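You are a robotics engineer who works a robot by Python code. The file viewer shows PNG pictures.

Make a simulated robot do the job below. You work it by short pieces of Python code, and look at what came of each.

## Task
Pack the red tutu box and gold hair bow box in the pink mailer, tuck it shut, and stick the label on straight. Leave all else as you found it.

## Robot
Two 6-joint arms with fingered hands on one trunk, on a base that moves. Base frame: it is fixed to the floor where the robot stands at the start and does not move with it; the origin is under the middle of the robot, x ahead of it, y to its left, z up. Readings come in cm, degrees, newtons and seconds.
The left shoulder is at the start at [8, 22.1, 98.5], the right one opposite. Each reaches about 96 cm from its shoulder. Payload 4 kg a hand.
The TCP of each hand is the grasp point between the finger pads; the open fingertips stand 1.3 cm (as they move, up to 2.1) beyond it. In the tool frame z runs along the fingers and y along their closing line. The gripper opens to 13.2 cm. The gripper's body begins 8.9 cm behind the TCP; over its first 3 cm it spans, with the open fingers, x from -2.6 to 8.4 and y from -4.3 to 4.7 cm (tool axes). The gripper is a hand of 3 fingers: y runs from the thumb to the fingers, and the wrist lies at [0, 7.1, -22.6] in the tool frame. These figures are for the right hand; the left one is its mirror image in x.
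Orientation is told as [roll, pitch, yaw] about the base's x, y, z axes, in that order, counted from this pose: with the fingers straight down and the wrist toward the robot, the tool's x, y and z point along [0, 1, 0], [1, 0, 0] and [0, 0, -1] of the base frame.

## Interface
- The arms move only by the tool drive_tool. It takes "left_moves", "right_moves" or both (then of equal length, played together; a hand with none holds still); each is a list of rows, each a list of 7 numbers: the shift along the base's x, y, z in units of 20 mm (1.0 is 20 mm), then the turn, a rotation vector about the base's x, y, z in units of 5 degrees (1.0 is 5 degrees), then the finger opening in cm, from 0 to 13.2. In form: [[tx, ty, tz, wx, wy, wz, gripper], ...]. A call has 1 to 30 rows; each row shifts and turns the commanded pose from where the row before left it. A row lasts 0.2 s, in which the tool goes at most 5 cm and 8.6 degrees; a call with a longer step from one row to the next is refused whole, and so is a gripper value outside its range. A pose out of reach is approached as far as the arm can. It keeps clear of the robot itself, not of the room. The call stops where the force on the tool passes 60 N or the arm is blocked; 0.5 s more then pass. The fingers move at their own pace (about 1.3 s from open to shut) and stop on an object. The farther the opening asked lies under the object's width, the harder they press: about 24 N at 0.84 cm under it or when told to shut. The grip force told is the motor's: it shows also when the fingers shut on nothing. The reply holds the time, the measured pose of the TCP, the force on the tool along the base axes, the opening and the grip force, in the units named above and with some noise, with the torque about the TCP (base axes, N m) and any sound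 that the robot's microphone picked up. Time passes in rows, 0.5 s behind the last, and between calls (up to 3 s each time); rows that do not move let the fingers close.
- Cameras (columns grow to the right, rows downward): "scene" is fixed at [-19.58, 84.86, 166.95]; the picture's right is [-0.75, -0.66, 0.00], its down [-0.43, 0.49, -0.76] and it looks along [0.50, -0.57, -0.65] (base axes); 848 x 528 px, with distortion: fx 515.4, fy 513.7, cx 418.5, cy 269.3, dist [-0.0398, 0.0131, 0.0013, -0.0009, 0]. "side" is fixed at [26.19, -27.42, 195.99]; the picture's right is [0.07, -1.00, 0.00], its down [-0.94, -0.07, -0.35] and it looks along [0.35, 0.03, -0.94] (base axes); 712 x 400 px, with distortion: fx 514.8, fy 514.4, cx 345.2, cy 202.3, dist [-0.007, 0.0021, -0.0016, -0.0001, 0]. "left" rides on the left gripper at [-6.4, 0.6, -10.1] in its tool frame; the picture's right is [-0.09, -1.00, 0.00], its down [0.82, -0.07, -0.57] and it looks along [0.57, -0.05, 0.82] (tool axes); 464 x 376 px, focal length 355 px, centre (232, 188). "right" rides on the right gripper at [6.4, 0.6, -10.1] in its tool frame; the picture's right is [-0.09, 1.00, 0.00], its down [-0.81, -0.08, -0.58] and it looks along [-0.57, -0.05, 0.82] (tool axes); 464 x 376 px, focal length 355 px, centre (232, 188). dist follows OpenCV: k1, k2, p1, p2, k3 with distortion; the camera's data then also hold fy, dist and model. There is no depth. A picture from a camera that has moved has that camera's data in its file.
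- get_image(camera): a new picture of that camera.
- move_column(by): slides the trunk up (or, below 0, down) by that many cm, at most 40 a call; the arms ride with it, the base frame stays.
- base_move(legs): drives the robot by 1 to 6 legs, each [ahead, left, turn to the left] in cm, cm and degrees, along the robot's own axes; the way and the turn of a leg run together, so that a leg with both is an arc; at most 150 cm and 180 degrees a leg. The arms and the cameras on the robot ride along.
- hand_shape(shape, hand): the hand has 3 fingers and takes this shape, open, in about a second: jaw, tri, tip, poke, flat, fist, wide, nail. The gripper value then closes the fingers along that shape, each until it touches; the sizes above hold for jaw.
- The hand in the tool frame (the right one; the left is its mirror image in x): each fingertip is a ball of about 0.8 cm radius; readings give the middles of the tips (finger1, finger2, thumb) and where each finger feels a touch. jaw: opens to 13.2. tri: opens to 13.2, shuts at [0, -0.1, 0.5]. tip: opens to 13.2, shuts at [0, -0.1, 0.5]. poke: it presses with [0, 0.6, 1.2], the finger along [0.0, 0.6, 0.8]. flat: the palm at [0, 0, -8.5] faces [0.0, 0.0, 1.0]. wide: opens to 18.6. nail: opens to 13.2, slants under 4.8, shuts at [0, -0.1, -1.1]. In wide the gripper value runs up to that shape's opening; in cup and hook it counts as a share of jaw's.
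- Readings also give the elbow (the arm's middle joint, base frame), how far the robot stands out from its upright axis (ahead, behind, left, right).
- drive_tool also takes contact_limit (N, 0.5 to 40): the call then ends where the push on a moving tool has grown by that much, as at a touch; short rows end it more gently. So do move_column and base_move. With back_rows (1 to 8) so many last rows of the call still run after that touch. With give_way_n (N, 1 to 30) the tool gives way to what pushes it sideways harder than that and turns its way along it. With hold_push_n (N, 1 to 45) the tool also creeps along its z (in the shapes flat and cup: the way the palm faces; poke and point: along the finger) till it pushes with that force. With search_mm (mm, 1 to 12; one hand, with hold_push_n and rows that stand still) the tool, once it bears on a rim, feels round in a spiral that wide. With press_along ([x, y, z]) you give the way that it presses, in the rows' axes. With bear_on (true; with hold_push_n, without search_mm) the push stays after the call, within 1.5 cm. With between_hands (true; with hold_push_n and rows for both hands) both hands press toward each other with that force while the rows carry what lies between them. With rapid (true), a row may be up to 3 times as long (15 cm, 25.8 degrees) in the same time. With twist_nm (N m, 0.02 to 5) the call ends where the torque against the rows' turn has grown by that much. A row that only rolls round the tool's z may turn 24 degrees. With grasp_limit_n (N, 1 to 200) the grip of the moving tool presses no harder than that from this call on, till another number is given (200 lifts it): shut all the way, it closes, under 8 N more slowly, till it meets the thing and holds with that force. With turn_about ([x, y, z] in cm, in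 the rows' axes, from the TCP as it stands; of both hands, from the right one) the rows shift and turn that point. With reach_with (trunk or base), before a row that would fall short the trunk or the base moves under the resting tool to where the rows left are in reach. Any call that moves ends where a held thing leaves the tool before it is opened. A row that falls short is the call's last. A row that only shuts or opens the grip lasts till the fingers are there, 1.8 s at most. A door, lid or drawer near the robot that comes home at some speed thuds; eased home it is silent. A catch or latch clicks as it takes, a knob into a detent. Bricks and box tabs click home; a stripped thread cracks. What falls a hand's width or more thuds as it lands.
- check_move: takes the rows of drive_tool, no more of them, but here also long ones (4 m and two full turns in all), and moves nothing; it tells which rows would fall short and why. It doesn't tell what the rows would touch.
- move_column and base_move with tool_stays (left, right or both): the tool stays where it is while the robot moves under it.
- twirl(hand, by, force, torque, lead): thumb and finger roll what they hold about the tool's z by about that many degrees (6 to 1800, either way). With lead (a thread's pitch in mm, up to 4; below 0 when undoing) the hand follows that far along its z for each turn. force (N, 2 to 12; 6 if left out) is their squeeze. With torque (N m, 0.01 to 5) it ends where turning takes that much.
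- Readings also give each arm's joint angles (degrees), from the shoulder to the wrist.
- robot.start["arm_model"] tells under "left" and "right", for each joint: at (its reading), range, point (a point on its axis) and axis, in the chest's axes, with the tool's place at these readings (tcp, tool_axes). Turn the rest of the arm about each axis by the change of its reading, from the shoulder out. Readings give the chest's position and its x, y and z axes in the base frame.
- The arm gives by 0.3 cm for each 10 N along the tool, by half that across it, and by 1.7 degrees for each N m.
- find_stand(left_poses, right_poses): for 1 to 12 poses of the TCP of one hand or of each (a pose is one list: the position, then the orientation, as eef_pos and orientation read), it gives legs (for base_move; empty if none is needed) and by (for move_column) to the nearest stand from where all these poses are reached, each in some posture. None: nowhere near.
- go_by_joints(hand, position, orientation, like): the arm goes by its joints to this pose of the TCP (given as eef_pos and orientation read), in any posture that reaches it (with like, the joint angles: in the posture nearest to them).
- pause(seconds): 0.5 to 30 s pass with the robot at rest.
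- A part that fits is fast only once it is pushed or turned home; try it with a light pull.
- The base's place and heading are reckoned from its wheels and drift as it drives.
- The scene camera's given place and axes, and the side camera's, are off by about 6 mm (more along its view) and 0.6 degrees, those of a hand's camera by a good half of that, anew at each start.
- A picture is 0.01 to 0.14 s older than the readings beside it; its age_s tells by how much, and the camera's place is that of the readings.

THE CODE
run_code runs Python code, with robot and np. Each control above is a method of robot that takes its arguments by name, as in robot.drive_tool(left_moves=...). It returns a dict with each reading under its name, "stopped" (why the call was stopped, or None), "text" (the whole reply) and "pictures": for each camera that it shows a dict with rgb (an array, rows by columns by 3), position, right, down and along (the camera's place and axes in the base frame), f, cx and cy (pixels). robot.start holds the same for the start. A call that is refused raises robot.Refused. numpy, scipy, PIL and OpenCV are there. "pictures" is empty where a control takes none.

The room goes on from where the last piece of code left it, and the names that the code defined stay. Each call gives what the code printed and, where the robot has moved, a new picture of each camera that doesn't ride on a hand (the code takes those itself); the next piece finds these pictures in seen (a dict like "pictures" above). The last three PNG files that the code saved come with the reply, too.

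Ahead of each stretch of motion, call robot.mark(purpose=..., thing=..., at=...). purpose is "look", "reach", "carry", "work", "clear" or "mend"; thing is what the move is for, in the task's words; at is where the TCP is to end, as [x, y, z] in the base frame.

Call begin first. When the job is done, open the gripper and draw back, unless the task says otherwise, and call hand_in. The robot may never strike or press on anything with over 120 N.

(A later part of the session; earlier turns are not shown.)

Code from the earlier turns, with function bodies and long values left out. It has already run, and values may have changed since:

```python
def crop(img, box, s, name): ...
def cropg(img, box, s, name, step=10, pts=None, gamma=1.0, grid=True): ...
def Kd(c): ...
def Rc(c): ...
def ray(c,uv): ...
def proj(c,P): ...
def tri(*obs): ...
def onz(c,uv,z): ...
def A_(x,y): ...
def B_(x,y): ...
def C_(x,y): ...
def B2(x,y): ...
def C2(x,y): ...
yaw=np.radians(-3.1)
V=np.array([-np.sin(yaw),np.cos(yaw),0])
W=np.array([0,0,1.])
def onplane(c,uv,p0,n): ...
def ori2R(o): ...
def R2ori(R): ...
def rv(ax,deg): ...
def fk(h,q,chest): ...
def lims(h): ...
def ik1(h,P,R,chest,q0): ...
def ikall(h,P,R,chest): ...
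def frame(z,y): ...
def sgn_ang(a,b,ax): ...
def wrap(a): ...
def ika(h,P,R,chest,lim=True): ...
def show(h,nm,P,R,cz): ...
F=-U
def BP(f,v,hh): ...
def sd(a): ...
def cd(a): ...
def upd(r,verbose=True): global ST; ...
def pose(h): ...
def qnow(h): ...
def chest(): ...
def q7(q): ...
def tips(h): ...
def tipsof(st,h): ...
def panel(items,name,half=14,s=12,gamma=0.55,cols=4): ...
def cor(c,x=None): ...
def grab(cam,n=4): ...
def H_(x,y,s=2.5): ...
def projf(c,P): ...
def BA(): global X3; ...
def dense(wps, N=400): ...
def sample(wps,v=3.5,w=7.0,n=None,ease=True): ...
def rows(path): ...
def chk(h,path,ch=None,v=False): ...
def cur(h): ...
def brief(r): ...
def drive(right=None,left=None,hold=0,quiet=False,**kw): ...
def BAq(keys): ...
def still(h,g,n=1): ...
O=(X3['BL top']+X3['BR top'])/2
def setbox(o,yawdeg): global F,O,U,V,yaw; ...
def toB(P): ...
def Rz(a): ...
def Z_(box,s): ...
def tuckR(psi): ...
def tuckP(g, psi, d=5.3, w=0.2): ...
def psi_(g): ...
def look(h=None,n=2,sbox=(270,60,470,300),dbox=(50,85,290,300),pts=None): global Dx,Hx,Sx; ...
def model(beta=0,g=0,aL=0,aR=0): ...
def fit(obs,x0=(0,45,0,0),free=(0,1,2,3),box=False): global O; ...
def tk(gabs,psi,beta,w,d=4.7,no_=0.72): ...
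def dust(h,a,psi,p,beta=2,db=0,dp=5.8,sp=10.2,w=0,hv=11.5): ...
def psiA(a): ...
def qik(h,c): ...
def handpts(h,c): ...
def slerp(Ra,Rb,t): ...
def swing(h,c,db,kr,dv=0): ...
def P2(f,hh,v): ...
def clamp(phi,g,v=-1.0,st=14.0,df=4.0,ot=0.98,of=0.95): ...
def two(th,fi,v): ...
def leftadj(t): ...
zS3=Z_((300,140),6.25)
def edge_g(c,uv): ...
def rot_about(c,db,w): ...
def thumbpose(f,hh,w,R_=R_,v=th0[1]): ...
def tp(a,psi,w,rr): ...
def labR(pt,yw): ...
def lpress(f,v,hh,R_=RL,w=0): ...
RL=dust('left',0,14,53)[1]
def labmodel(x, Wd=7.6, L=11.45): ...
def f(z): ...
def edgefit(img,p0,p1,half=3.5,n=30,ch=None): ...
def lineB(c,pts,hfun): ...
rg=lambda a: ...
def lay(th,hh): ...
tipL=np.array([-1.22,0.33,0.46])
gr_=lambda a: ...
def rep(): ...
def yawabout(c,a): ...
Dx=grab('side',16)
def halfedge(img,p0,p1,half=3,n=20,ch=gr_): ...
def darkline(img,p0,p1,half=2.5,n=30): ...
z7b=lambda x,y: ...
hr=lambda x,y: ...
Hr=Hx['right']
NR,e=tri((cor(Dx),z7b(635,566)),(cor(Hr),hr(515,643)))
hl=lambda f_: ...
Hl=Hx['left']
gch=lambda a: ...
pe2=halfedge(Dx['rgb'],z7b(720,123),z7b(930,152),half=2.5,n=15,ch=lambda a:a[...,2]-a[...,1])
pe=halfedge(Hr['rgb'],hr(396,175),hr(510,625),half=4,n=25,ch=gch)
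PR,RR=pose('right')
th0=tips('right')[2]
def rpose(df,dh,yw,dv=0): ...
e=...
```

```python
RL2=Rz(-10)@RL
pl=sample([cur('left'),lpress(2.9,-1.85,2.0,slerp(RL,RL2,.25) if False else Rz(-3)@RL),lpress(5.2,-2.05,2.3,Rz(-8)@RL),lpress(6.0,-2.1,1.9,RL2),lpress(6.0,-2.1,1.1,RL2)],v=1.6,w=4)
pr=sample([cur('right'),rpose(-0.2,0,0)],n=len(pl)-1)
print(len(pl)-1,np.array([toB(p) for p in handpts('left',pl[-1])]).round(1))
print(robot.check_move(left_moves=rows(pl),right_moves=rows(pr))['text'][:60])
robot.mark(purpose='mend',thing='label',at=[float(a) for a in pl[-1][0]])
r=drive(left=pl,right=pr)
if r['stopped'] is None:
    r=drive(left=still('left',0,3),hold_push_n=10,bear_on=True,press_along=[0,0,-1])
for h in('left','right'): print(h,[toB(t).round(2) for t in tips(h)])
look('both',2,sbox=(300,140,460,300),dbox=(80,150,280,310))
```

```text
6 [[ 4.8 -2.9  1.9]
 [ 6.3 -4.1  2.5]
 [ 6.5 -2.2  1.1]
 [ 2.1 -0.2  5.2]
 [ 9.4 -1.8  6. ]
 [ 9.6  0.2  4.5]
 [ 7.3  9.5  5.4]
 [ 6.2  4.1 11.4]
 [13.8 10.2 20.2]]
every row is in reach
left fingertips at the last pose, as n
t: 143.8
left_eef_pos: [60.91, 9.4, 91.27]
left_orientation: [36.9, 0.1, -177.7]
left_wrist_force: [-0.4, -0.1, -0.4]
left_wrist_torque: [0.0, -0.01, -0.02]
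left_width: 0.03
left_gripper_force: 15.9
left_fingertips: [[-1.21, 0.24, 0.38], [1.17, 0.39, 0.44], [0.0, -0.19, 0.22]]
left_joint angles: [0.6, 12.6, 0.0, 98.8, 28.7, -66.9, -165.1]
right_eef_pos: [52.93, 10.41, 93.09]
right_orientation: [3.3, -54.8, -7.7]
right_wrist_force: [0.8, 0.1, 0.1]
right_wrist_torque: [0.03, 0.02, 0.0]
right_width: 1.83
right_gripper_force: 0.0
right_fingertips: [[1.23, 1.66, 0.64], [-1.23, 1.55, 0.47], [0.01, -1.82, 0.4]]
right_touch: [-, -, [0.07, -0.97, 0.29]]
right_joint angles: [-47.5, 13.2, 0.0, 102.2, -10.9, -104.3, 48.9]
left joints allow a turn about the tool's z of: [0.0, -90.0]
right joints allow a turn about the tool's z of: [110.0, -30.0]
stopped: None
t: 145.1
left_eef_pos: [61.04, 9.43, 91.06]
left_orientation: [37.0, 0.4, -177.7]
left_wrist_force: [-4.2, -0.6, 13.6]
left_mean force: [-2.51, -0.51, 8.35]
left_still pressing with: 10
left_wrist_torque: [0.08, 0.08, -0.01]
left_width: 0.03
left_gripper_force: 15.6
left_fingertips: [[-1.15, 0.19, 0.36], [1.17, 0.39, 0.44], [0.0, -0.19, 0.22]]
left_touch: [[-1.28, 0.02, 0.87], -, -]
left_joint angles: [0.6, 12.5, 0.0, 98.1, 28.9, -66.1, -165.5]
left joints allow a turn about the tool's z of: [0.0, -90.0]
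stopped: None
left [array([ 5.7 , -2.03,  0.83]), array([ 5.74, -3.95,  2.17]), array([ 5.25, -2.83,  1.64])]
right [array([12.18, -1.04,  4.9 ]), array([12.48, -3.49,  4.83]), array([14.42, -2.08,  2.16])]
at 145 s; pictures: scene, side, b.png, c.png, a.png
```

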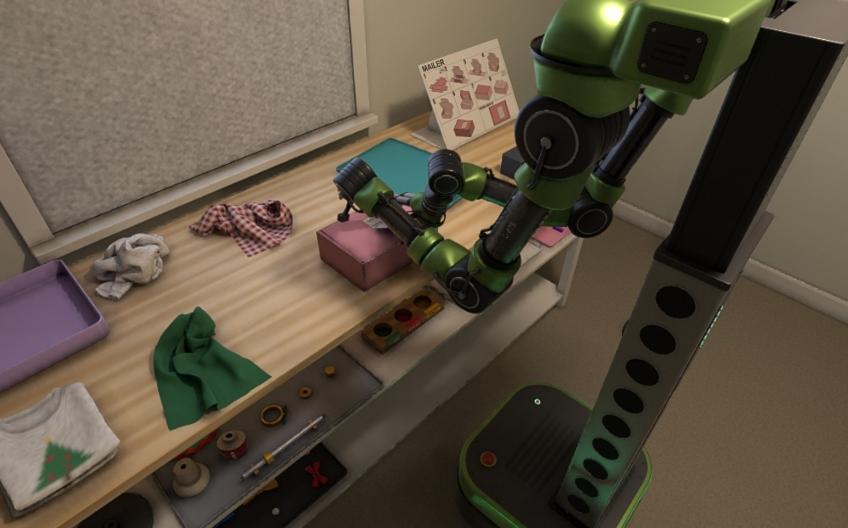

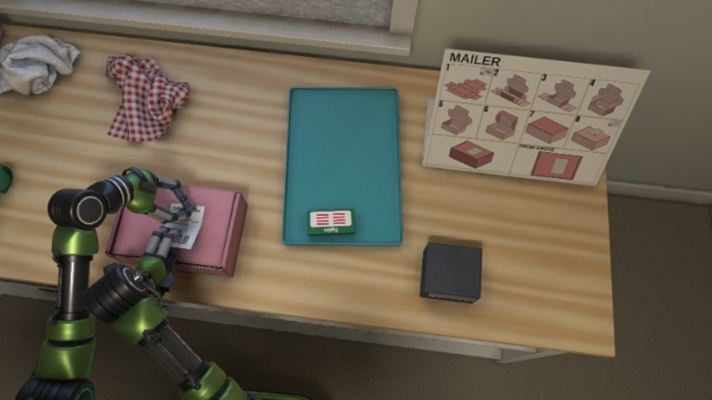

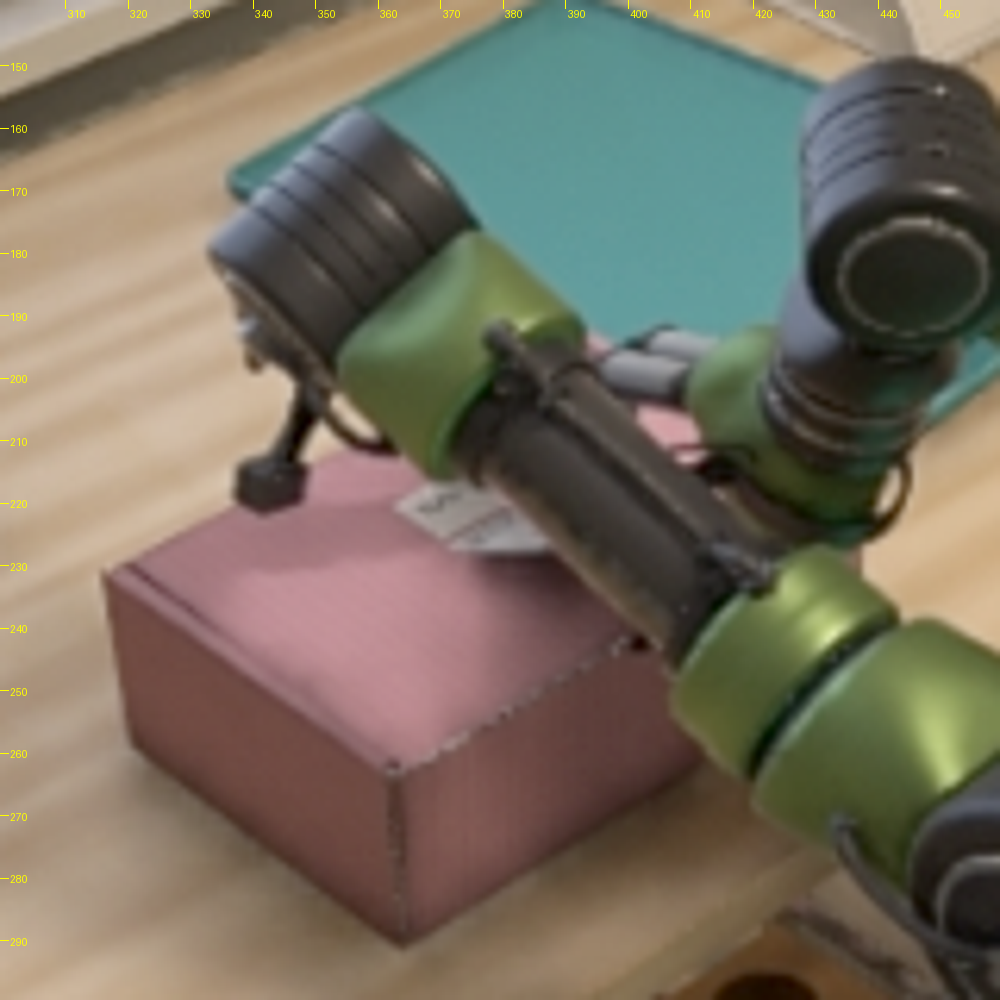

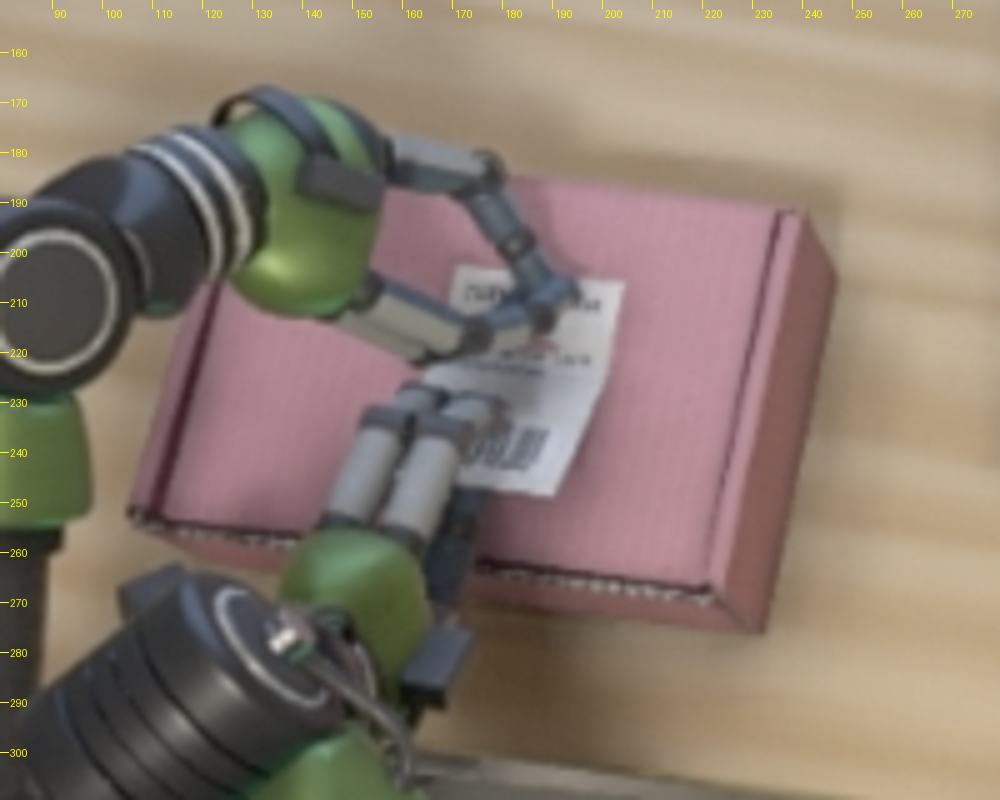

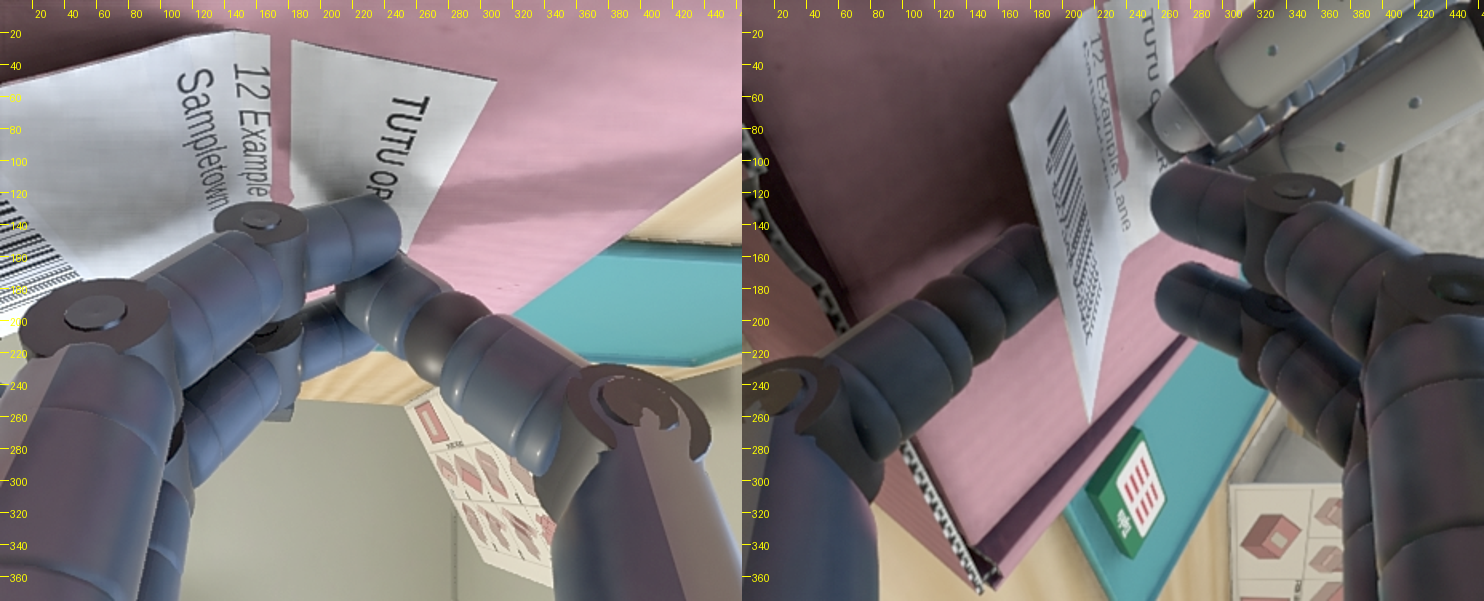

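```python
PR,RR=pose('right');th0=tips('right')[2]
pr=sample([cur('right'),rpose(1.5,-0.05,4),rpose(3.2,0.1,10)],v=0.5,w=3)
print(len(pr)-1,robot.check_move(right_moves=rows(pr))['text'][:60])
robot.mark(purpose='mend',thing='label',at=[float(a) for a in pr[-1][0]])
r=drive(right=pr,contact_limit=8)
print([l for l in r['text'].split('\n') if 'left_' in l and ('force' in l or 'pressing' in l or 'eef' in l)])
for h in('left','right'): print(h,[toB(t).round(2) for t in tips(h)])
look('both',2,sbox=(300,140,460,300),dbox=(80,150,280,310))
```

```text
9 every row is in reach
right fingertips at the last pose, as 
t: 146.6
right_eef_pos: [52.27, 10.48, 93.04]
right_orientation: [3.3, -55.0, -4.9]
right_wrist_force: [0.3, 0.8, 0.1]
right_wrist_torque: [-0.02, -0.02, 0.0]
right_width: 1.84
right_gripper_force: 0.0
right_fingertips: [[1.23, 1.66, 0.64], [-1.23, 1.55, 0.47], [-0.05, -1.75, 0.24]]
right_touch: [-, -, [-0.01, -0.9, 0.53]]
right_joint angles: [-47.5, 11.8, 0.0, 103.8, -10.5, -104.1, 46.2]
right joints allow a turn about the tool's z of: [120.0, -60.0]
stopped in row 5 (right hand): the force on the tool changed by as much as was asked; the commanded pose now lies on the row's line, as far along as the tool got
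stopped: stopped in row 5 (right hand): the force on the tool changed by as much as was asked; the commanded pose now lies on the row's line, as far along as the tool got
['left_eef_pos: [61.06, 9.46, 91.18]', 'left_wrist_force: [-3.3, 0.1, 9.1]', 'left_still pressing with: 10', 'left_gripper_force: 15.6']
left [array([ 5.68, -2.  ,  0.95]), array([ 5.72, -3.92,  2.29]), array([ 5.2 , -2.74,  1.88])]
right [array([12.8 , -0.88,  4.83]), array([12.98, -3.34,  4.76]), array([15.07, -2.09,  2.22])]
at 147 s; pictures: scene, side, b.png, c.png, a.png
```

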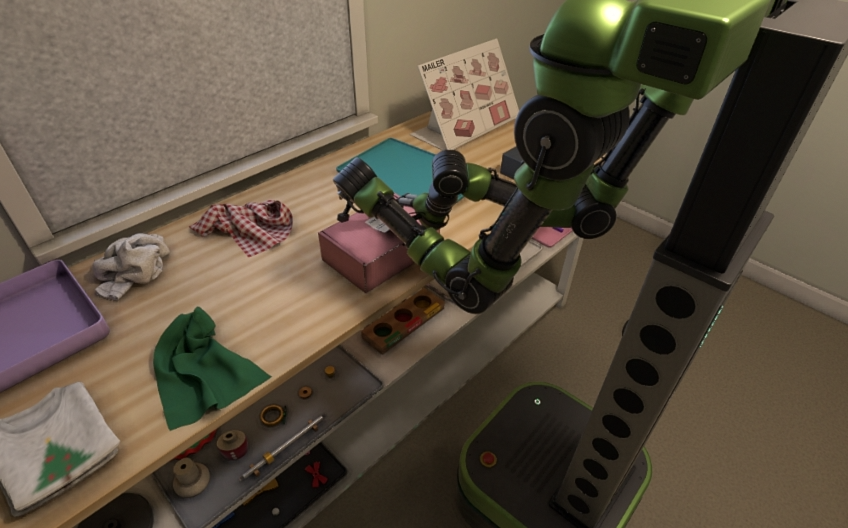

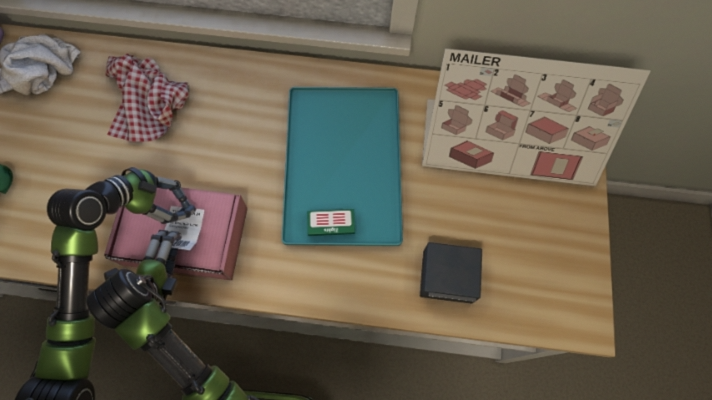

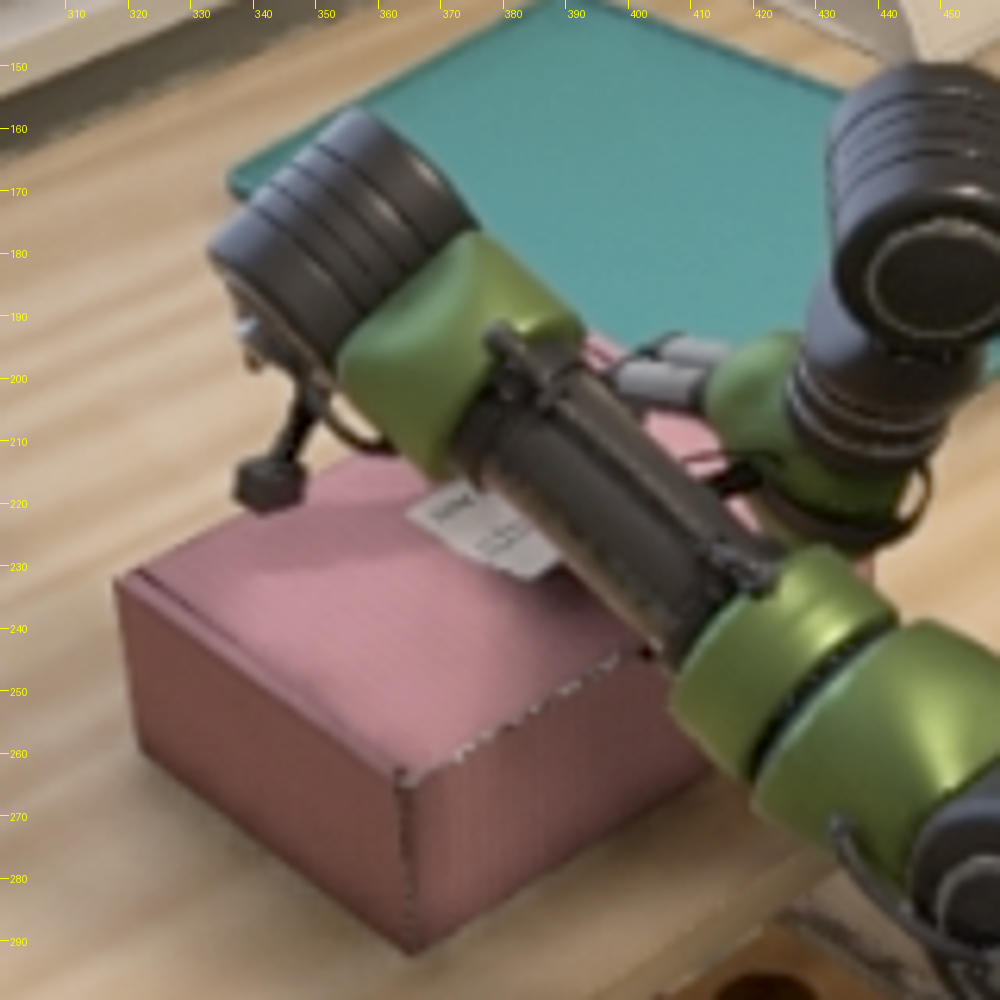

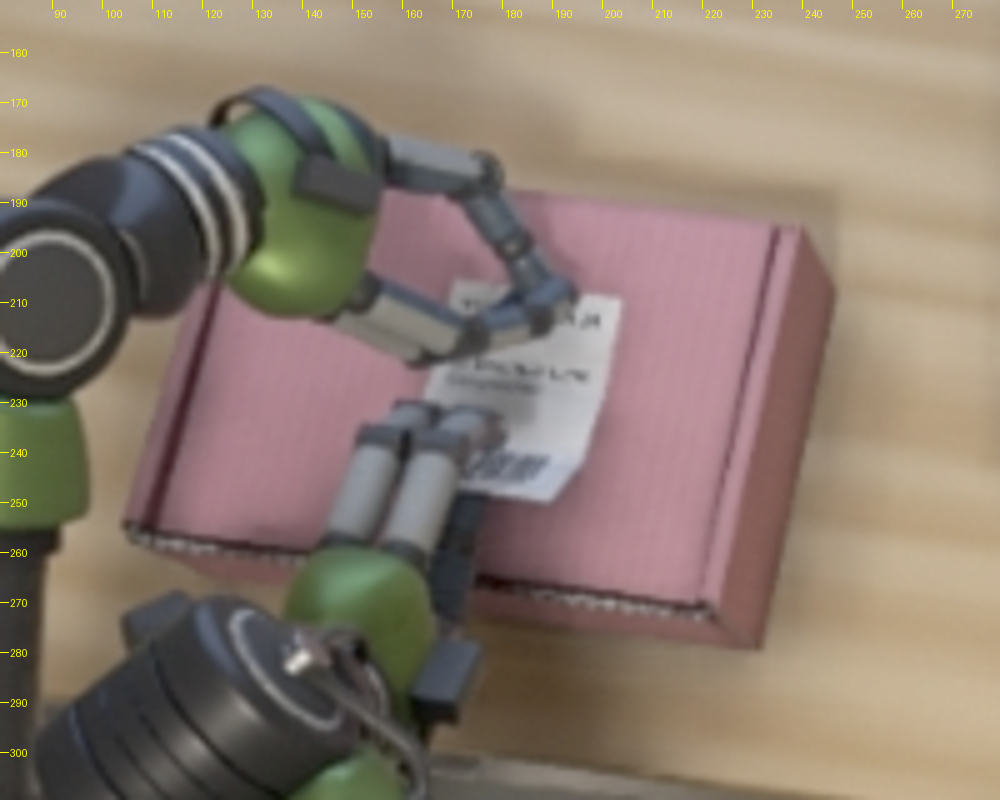

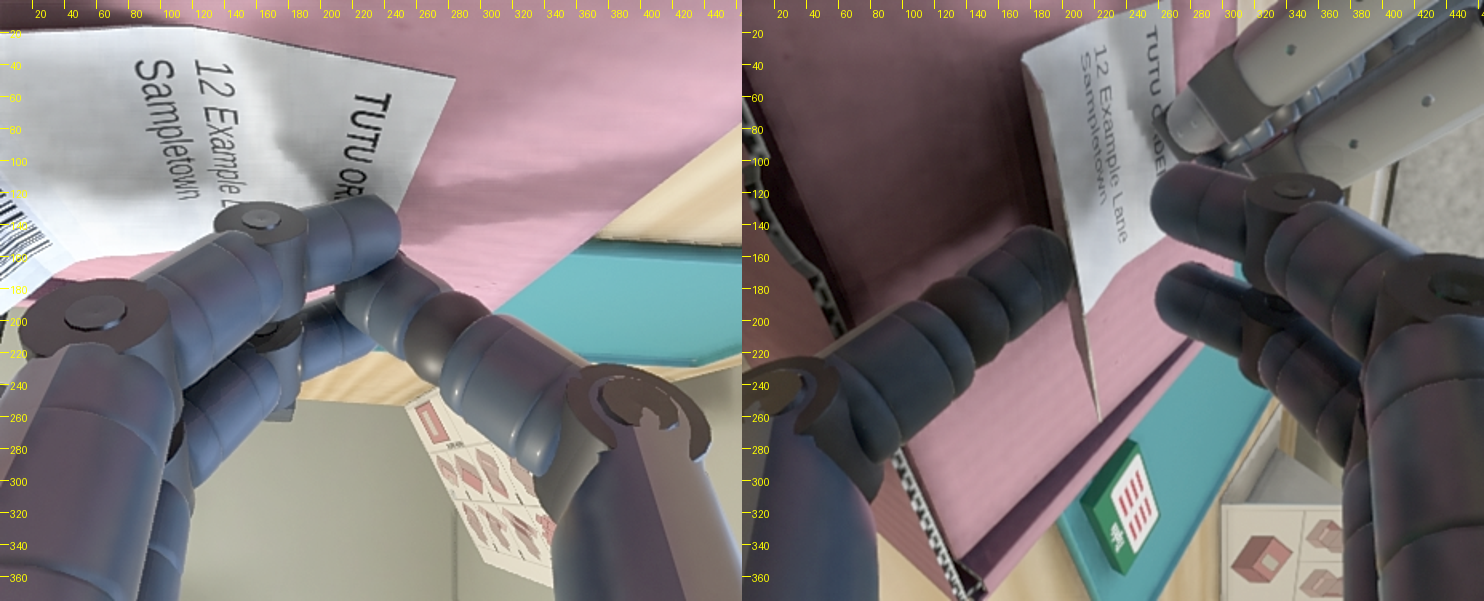

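```python
Hr=grab('right',6)
cropg(Hr['rgb'],(130,100,270,280),6,'a.png',step=10,gamma=0.45)
Hl=grab('left',4)
cropg(Hl['rgb'],(0,0,464,376),2.4,'b.png',step=20,gamma=0.8)
Dx=grab('side',6);cropg(Dx['rgb'],(100,170,250,290),7,'c.png',gamma=0.8)
print(r['text'])
```

```text
t: 146.6
left_eef_pos: [61.06, 9.46, 91.18]
left_orientation: [37.0, 0.4, -177.7]
left_wrist_force: [-3.3, 0.1, 9.1]
left_still pressing with: 10
left_wrist_torque: [0.01, 0.05, 0.04]
left_width: 0.03
left_gripper_force: 15.6
left_shape: jaw
left_fingertips: [[-1.15, 0.19, 0.36], [1.17, 0.39, 0.44], [0.02, -0.23, 0.09]]
left_touch: [[-1.24, 0.0, 0.81], -, -]
left_joint angles: [0.7, 12.4, 0.0, 98.3, 28.9, -66.3, -165.4]
left_elbow: [19.78, 22.23, 100.62]
right_eef_pos: [52.27, 10.48, 93.04]
right_orientation: [3.3, -55.0, -4.9]
right_wrist_force: [0.3, 0.8, 0.1]
right_wrist_torque: [-0.02, -0.02, 0.0]
right_width: 1.84
right_gripper_force: 0.0
right_shape: wide
right_fingertips: [[1.23, 1.66, 0.64], [-1.23, 1.55, 0.47], [-0.05, -1.75, 0.24]]
right_touch: [-, -, [-0.01, -0.9, 0.53]]
right_joint angles: [-47.5, 11.8, 0.0, 103.8, -10.5, -104.1, 46.2]
right_elbow: [15.48, -13.84, 100.43]
right joints allow a turn about the tool's z of: [120.0, -60.0]
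trunk travel left (down, up): [-61.6, 22.4]
robot x, y, heading: [0.4, 0.02, -0.2]
stands out: [66.1, 29.0, 29.4, 32.1]
chest position: [0.14, 0.09, 136.35]
chest axes: [[1.0, 0.0001, -0.0009], [-0.0001, 1.0, -0.0007], [0.0009, 0.0007, 1.0]]
stopped in row 5 (right hand): the force on the tool changed by as much as was asked; the commanded pose now lies on the row's line, as far along as the tool got
at 147 s; pictures: a.png, b.png, c.png
```

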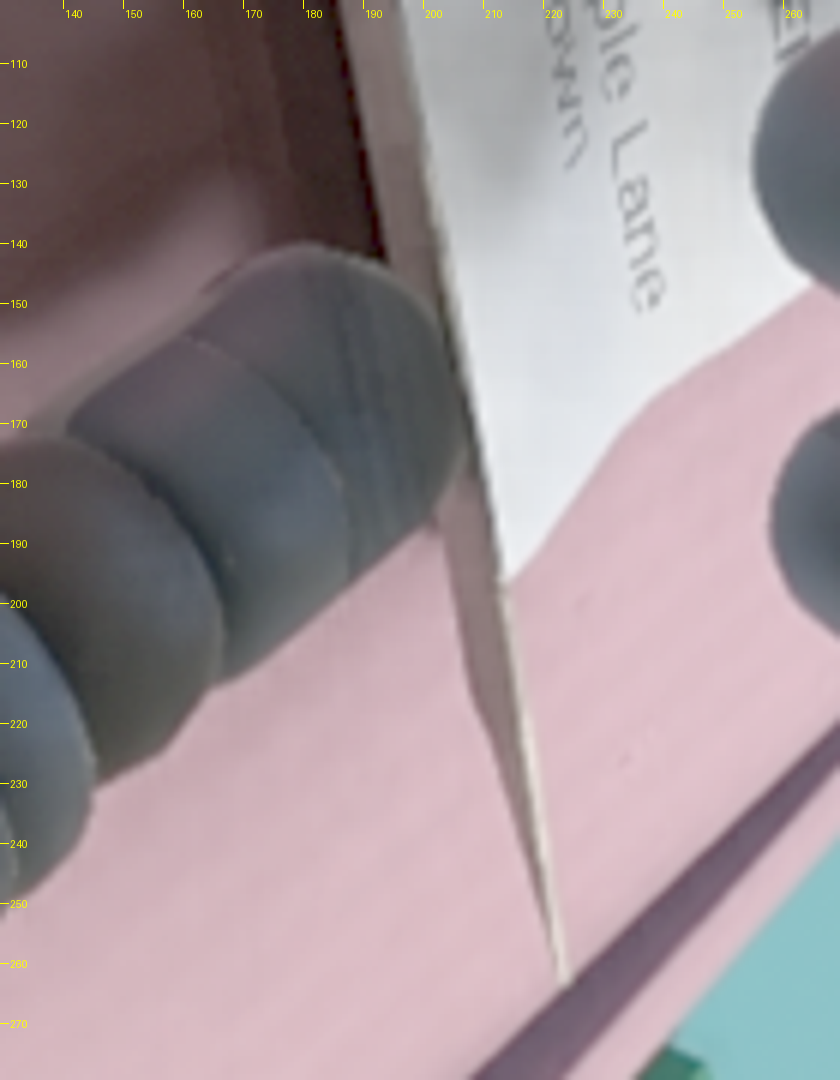

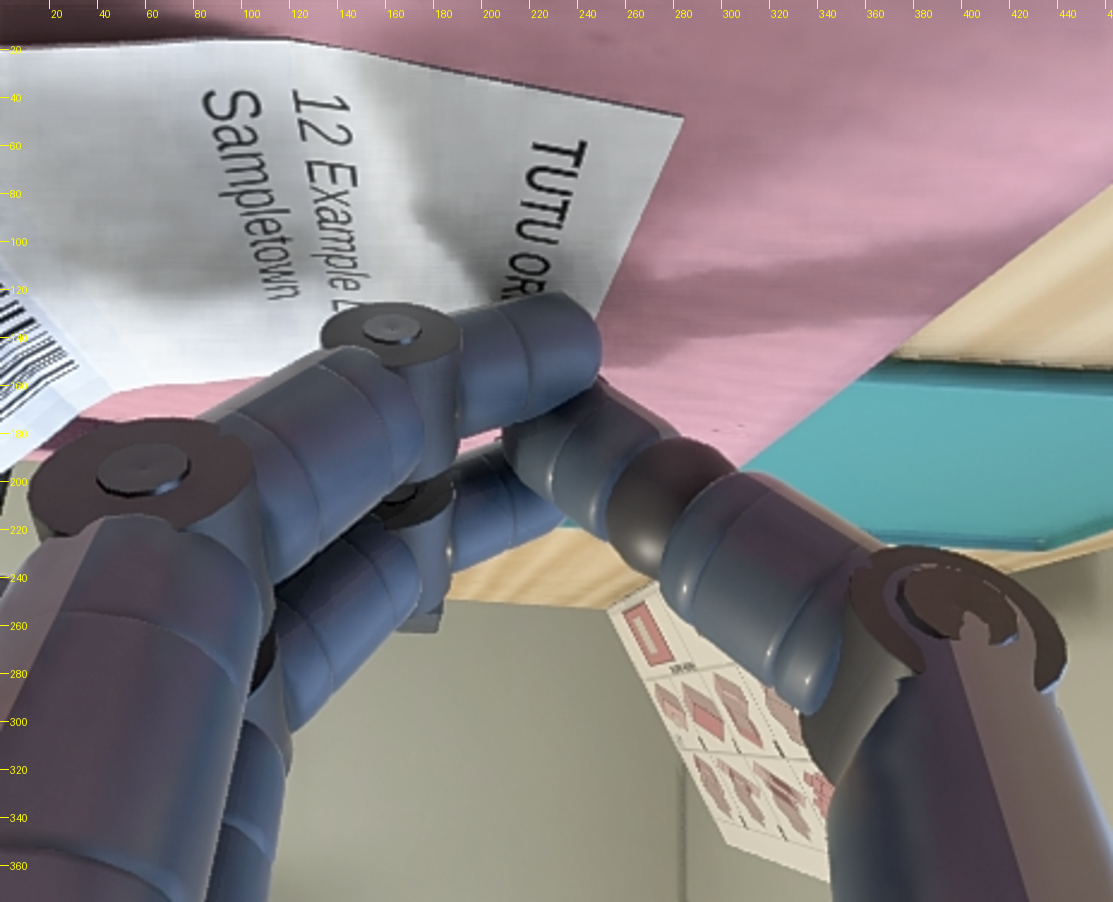

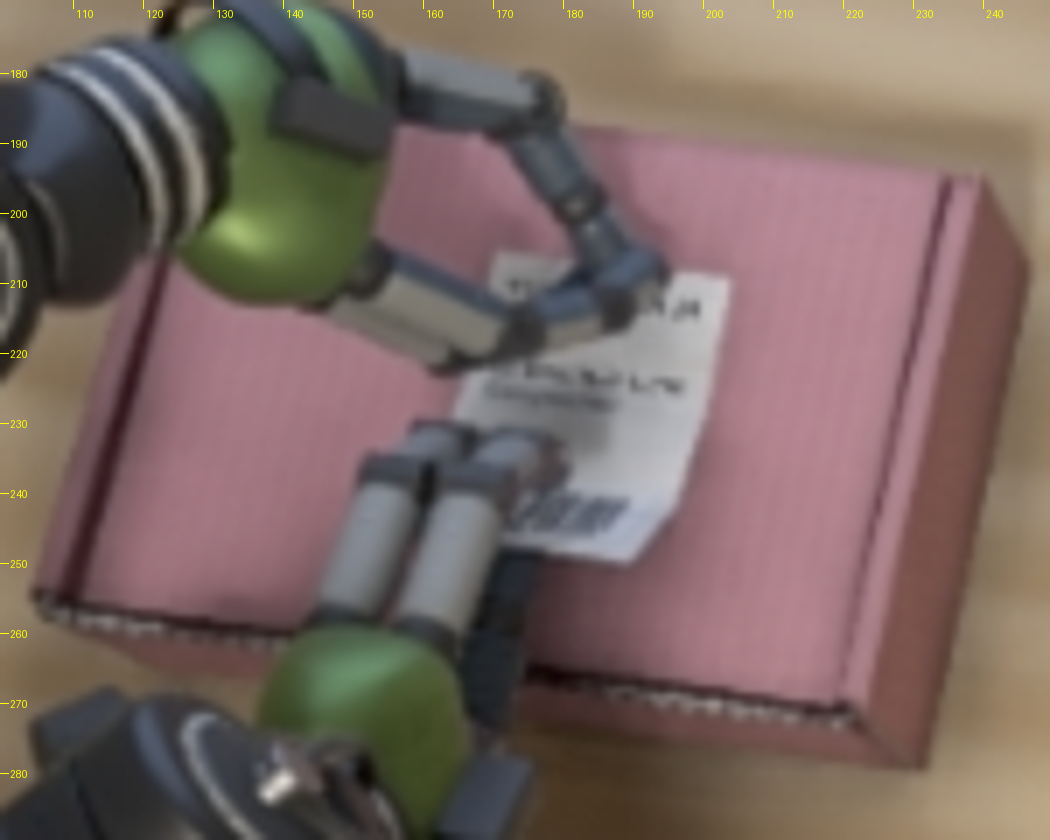

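```python
Sx=grab('scene',6)
x=fit([(Dx,'rimFL',z7b(33,597)),(Dx,'rimBR',z7b(981,176)),(Dx,'rimFR',z7b(862,714)),(Sx,'rimFL',zS3(401,777)),(Sx,'rimBL',zS3(113,581))],x0=(92,90,90,90),free=(),box=True)
print(O,np.degrees(yaw))
for h in('left','right'): print(h,[toB(t).round(2) for t in tips(h)],toB(pose(h)[0]).round(2))
PR,RR=pose('right')
def ontool(uv,xx):
    o,v=ray(cor(Hr),uv);o=RR.T@(o-PR);v=RR.T@v;p=o+v*(xx-o[0])/v[0];return p.round(2),toB(PR+RR@p).round(2)
for nm,uv,xx in (('tip',(182,165),0),('ball',(135,200),0),('mid',(80,240),0),('hub',(15,243),1.0),('hub top edge',(20,222),1.0)): print(nm,ontool(uv,xx))
NR,e=tri((cor(Dx),z7b(630,563)),(cor(Hr),(223,263)));print('NR',toB(NR).round(2),np.round(e,2))
KR,e=tri((cor(Dx),z7b(673,510)),(cor(Hr),(207.5,214)));print('KR',toB(KR).round(2),np.round(e,2))
print('FR',toB(onz(cor(Dx),z7b(731,277),O[2]-0.1)).round(2),'FL',toB(onz(cor(Dx),z7b(496,253),O[2]-0.1)).round(2))
print('spot',toB(onz(cor(Sx),zS3(647,653),O[2])).round(2))
print('touch',toB(PR+RR@np.array([-0.01,-0.9,0.53])).round(2))
rim=np.array([BP(17.25,v_,0) for v_ in np.arange(-12,12.1,1)])
cropg(Hr['rgb'],(0,0,300,376),3,'a.png',step=20,gamma=0.45,pts=proj(cor(Hr),rim))
cropg(Sx['rgb'],(370,190,450,270),12,'b.png',step=10,gamma=0.5,pts=proj(cor(Sx),np.r_[rim,tips('right')]))
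```

```text
beta,g,aL,aR,dx,dy,dyaw [92.   90.   90.   90.   -0.7   0.02 -0.48] res [-0.3 -0.2 -0.   0.3  0.3 -0.7 -0.3  0.8  0.8 -0.1]
[65.92 11.9  89.24] -3.204581672217169
left [array([ 4.97, -2.03,  0.95]), array([ 4.99, -3.94,  2.29]), array([ 4.48, -2.76,  1.88])] [ 4.72 -2.71  1.94]
right [array([12.1 , -0.96,  4.83]), array([12.25, -3.42,  4.76]), array([14.36, -2.19,  2.22])] [13.55 -2.18  3.8 ]
tip (array([ 0.  , -1.7 ,  0.77]), array([13.89, -2.13,  1.96]))
ball (array([ 0.  , -2.93, -1.11]), array([16.14, -2.17,  2.03]))
mid (array([ 0.  , -4.07, -2.78]), array([18.16, -2.21,  2.05]))
hub (array([ 1.  , -4.88, -3.85]), array([19.52, -1.23,  2.03]))
hub top edge (array([ 1.  , -5.15, -3.08]), array([19.05, -1.2 ,  1.37]))
NR [14.35 -5.96  3.39] [0.17 0.17]
KR [12.08 -6.03  0.87] [0.09 0.09]
FR [ 4.27 -5.8  -0.1 ] FL [ 4.49  1.71 -0.1 ]
spot [18.09  1.04  0.  ]
touch [13.63 -2.16  2.75]
at 147 s; pictures: a.png, b.png
```

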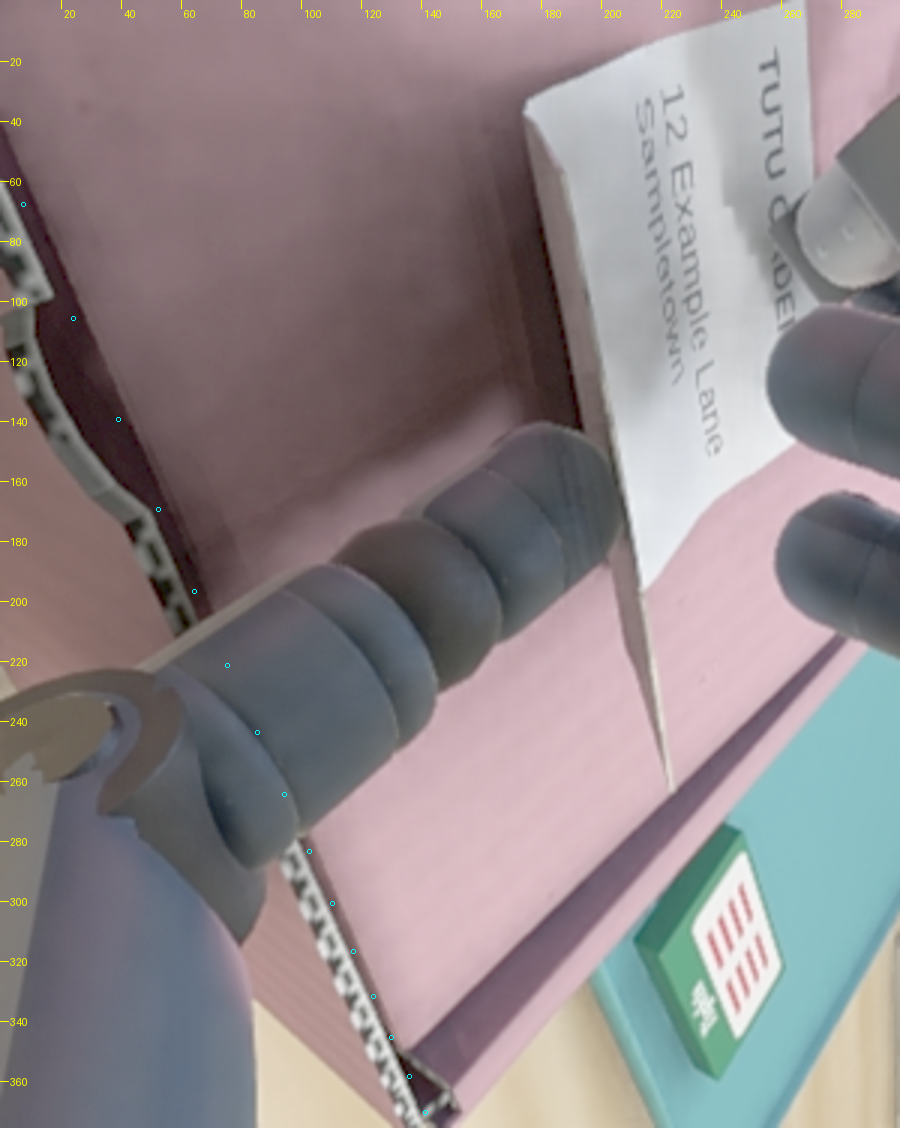

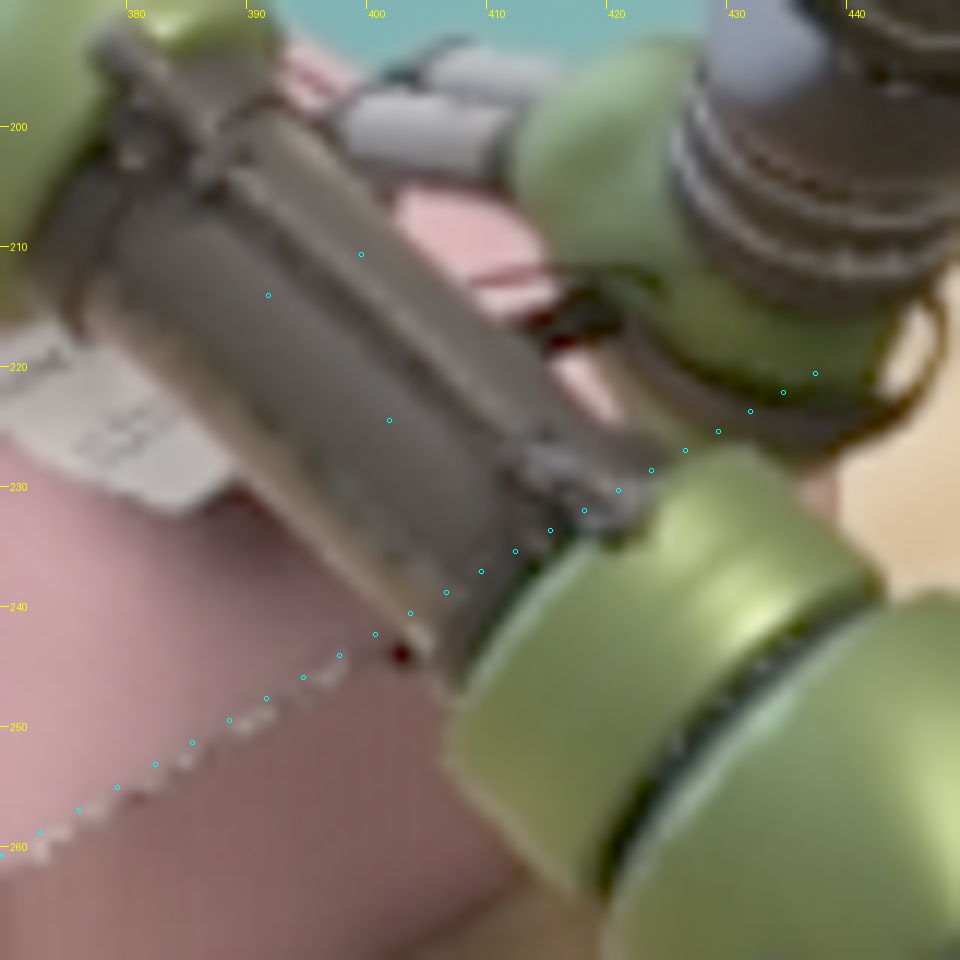

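```python
t0=toB(tips('left')[0]);print(t0)
pl=sample([cur('left'),lpress(5.5,-2.1,1.55,RL2),lpress(6.4,-2.1,1.5,RL2),lpress(6.7,-2.1,1.0,RL2)],v=1.0,w=4)
print(len(pl)-1,np.array([toB(p) for p in handpts('left',pl[-1])]).round(1)[[2,4,5]])
PR,RR=pose('right');th0=tips('right')[2]
pr=sample([cur('right'),rpose(1.3,-0.25,3),rpose(3.0,-0.35,7.5)],v=0.4,w=3)
t=robot.check_move(left_moves=rows(pl+[pl[-1]]*(len(pr)-1)),right_moves=rows([pr[0]]*(len(pl)-1)+pr))['text'];print(t[:200])
if t.startswith('every'):
    robot.mark(purpose='mend',thing='label',at=[float(a) for a in pl[-1][0]])
    r=drive(left=pl,quiet=True)
    r=drive(left=still('left',0,4),hold_push_n=20,bear_on=True,press_along=[0,0,-1])
    print([toB(t).round(2) for t in tips('left')])
    if r['stopped'] is None:
        robot.mark(purpose='mend',thing='label',at=[float(a) for a in pr[-1][0]])
        r=drive(right=pr,contact_limit=14)
        print([l for l in r['text'].split('\n') if 'left_' in l and ('force' in l or 'pressing' in l or 'eef' in l)])
for h in('left','right'): print(h,[toB(t).round(2) for t in tips(h)])
look('both',2,sbox=(300,140,460,300),dbox=(80,150,280,310))
```

```text
[ 4.97 -2.03  0.95]
5 [[ 7.2 -2.2  1. ]
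 [10.1 -1.8  5.9]
 [10.3  0.1  4.4]]
every row is in reach
left fingertips at the last pose, as now bent (base frame): [[59.2, 10.2, 89.9], [59.2, 8.2, 91.2], [59.6, 9.4, 90.7]]
right fingertips at the last pose, as now bent (base frame)
stopped: None
t: 149.5
left_eef_pos: [59.36, 9.31, 90.95]
left_orientation: [37.1, 0.0, -178.0]
left_wrist_force: [-4.8, -1.3, 20.2]
left_mean force: [-2.59, -1.47, 13.6]
left_still pressing with: 20
left_wrist_torque: [0.09, 0.03, 0.01]
left_width: 0.03
left_gripper_force: 15.8
left_fingertips: [[-1.23, 0.12, 0.23], [1.17, 0.39, 0.44], [0.02, -0.23, 0.09]]
left_touch: [[-1.27, -0.07, 0.7], -, -]
left_joint angles: [0.8, 10.5, 0.0, 100.5, 29.1, -67.0, -165.4]
left joints allow a turn about the tool's z of: [0.0, -70.0]
stopped: None
[array([ 6.6 , -2.13,  0.78]), array([ 6.68, -4.18,  2.06]), array([ 6.17, -3.  ,  1.65])]
t: 151.5
right_eef_pos: [50.92, 10.51, 92.72]
right_orientation: [3.3, -55.4, 0.0]
right_wrist_force: [0.9, 0.1, 0.5]
right_wrist_torque: [0.01, -0.01, -0.02]
right_width: 2.02
right_gripper_force: 0.1
right_fingertips: [[1.23, 1.66, 0.64], [-1.23, 1.55, 0.47], [0.03, -1.64, 0.37]]
right_touch: [-, -, [0.02, -0.98, 0.1]]
right_joint angles: [-47.7, 9.2, 0.0, 106.4, -9.8, -103.0, 42.0]
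right joints allow a turn about the tool's z of: [120.0, -80.0]
stopped in row 8 (right hand): the force on the tool changed by as much as was asked; the commanded pose now lies on the row's line, as far along as the tool got
stopped: stopped in row 8 (right hand): the force on the tool changed by as much as was asked; the commanded pose now lies on the row's line, as far along as the tool got
['left_eef_pos: [59.44, 9.42, 90.82]', 'left_wrist_force: [-4.3, -1.4, 18.1]', 'left_still pressing with: 20', 'left_gripper_force: 15.6']
left [array([ 6.53, -2.01,  0.65]), array([ 6.61, -4.07,  1.93]), array([ 6.1 , -2.89,  1.52])]
right [array([13.56, -0.89,  4.52]), array([13.51, -3.35,  4.44]), array([15.53, -2.21,  1.92])]
at 152 s; pictures: scene, side, b.png, c.png, a.png
```

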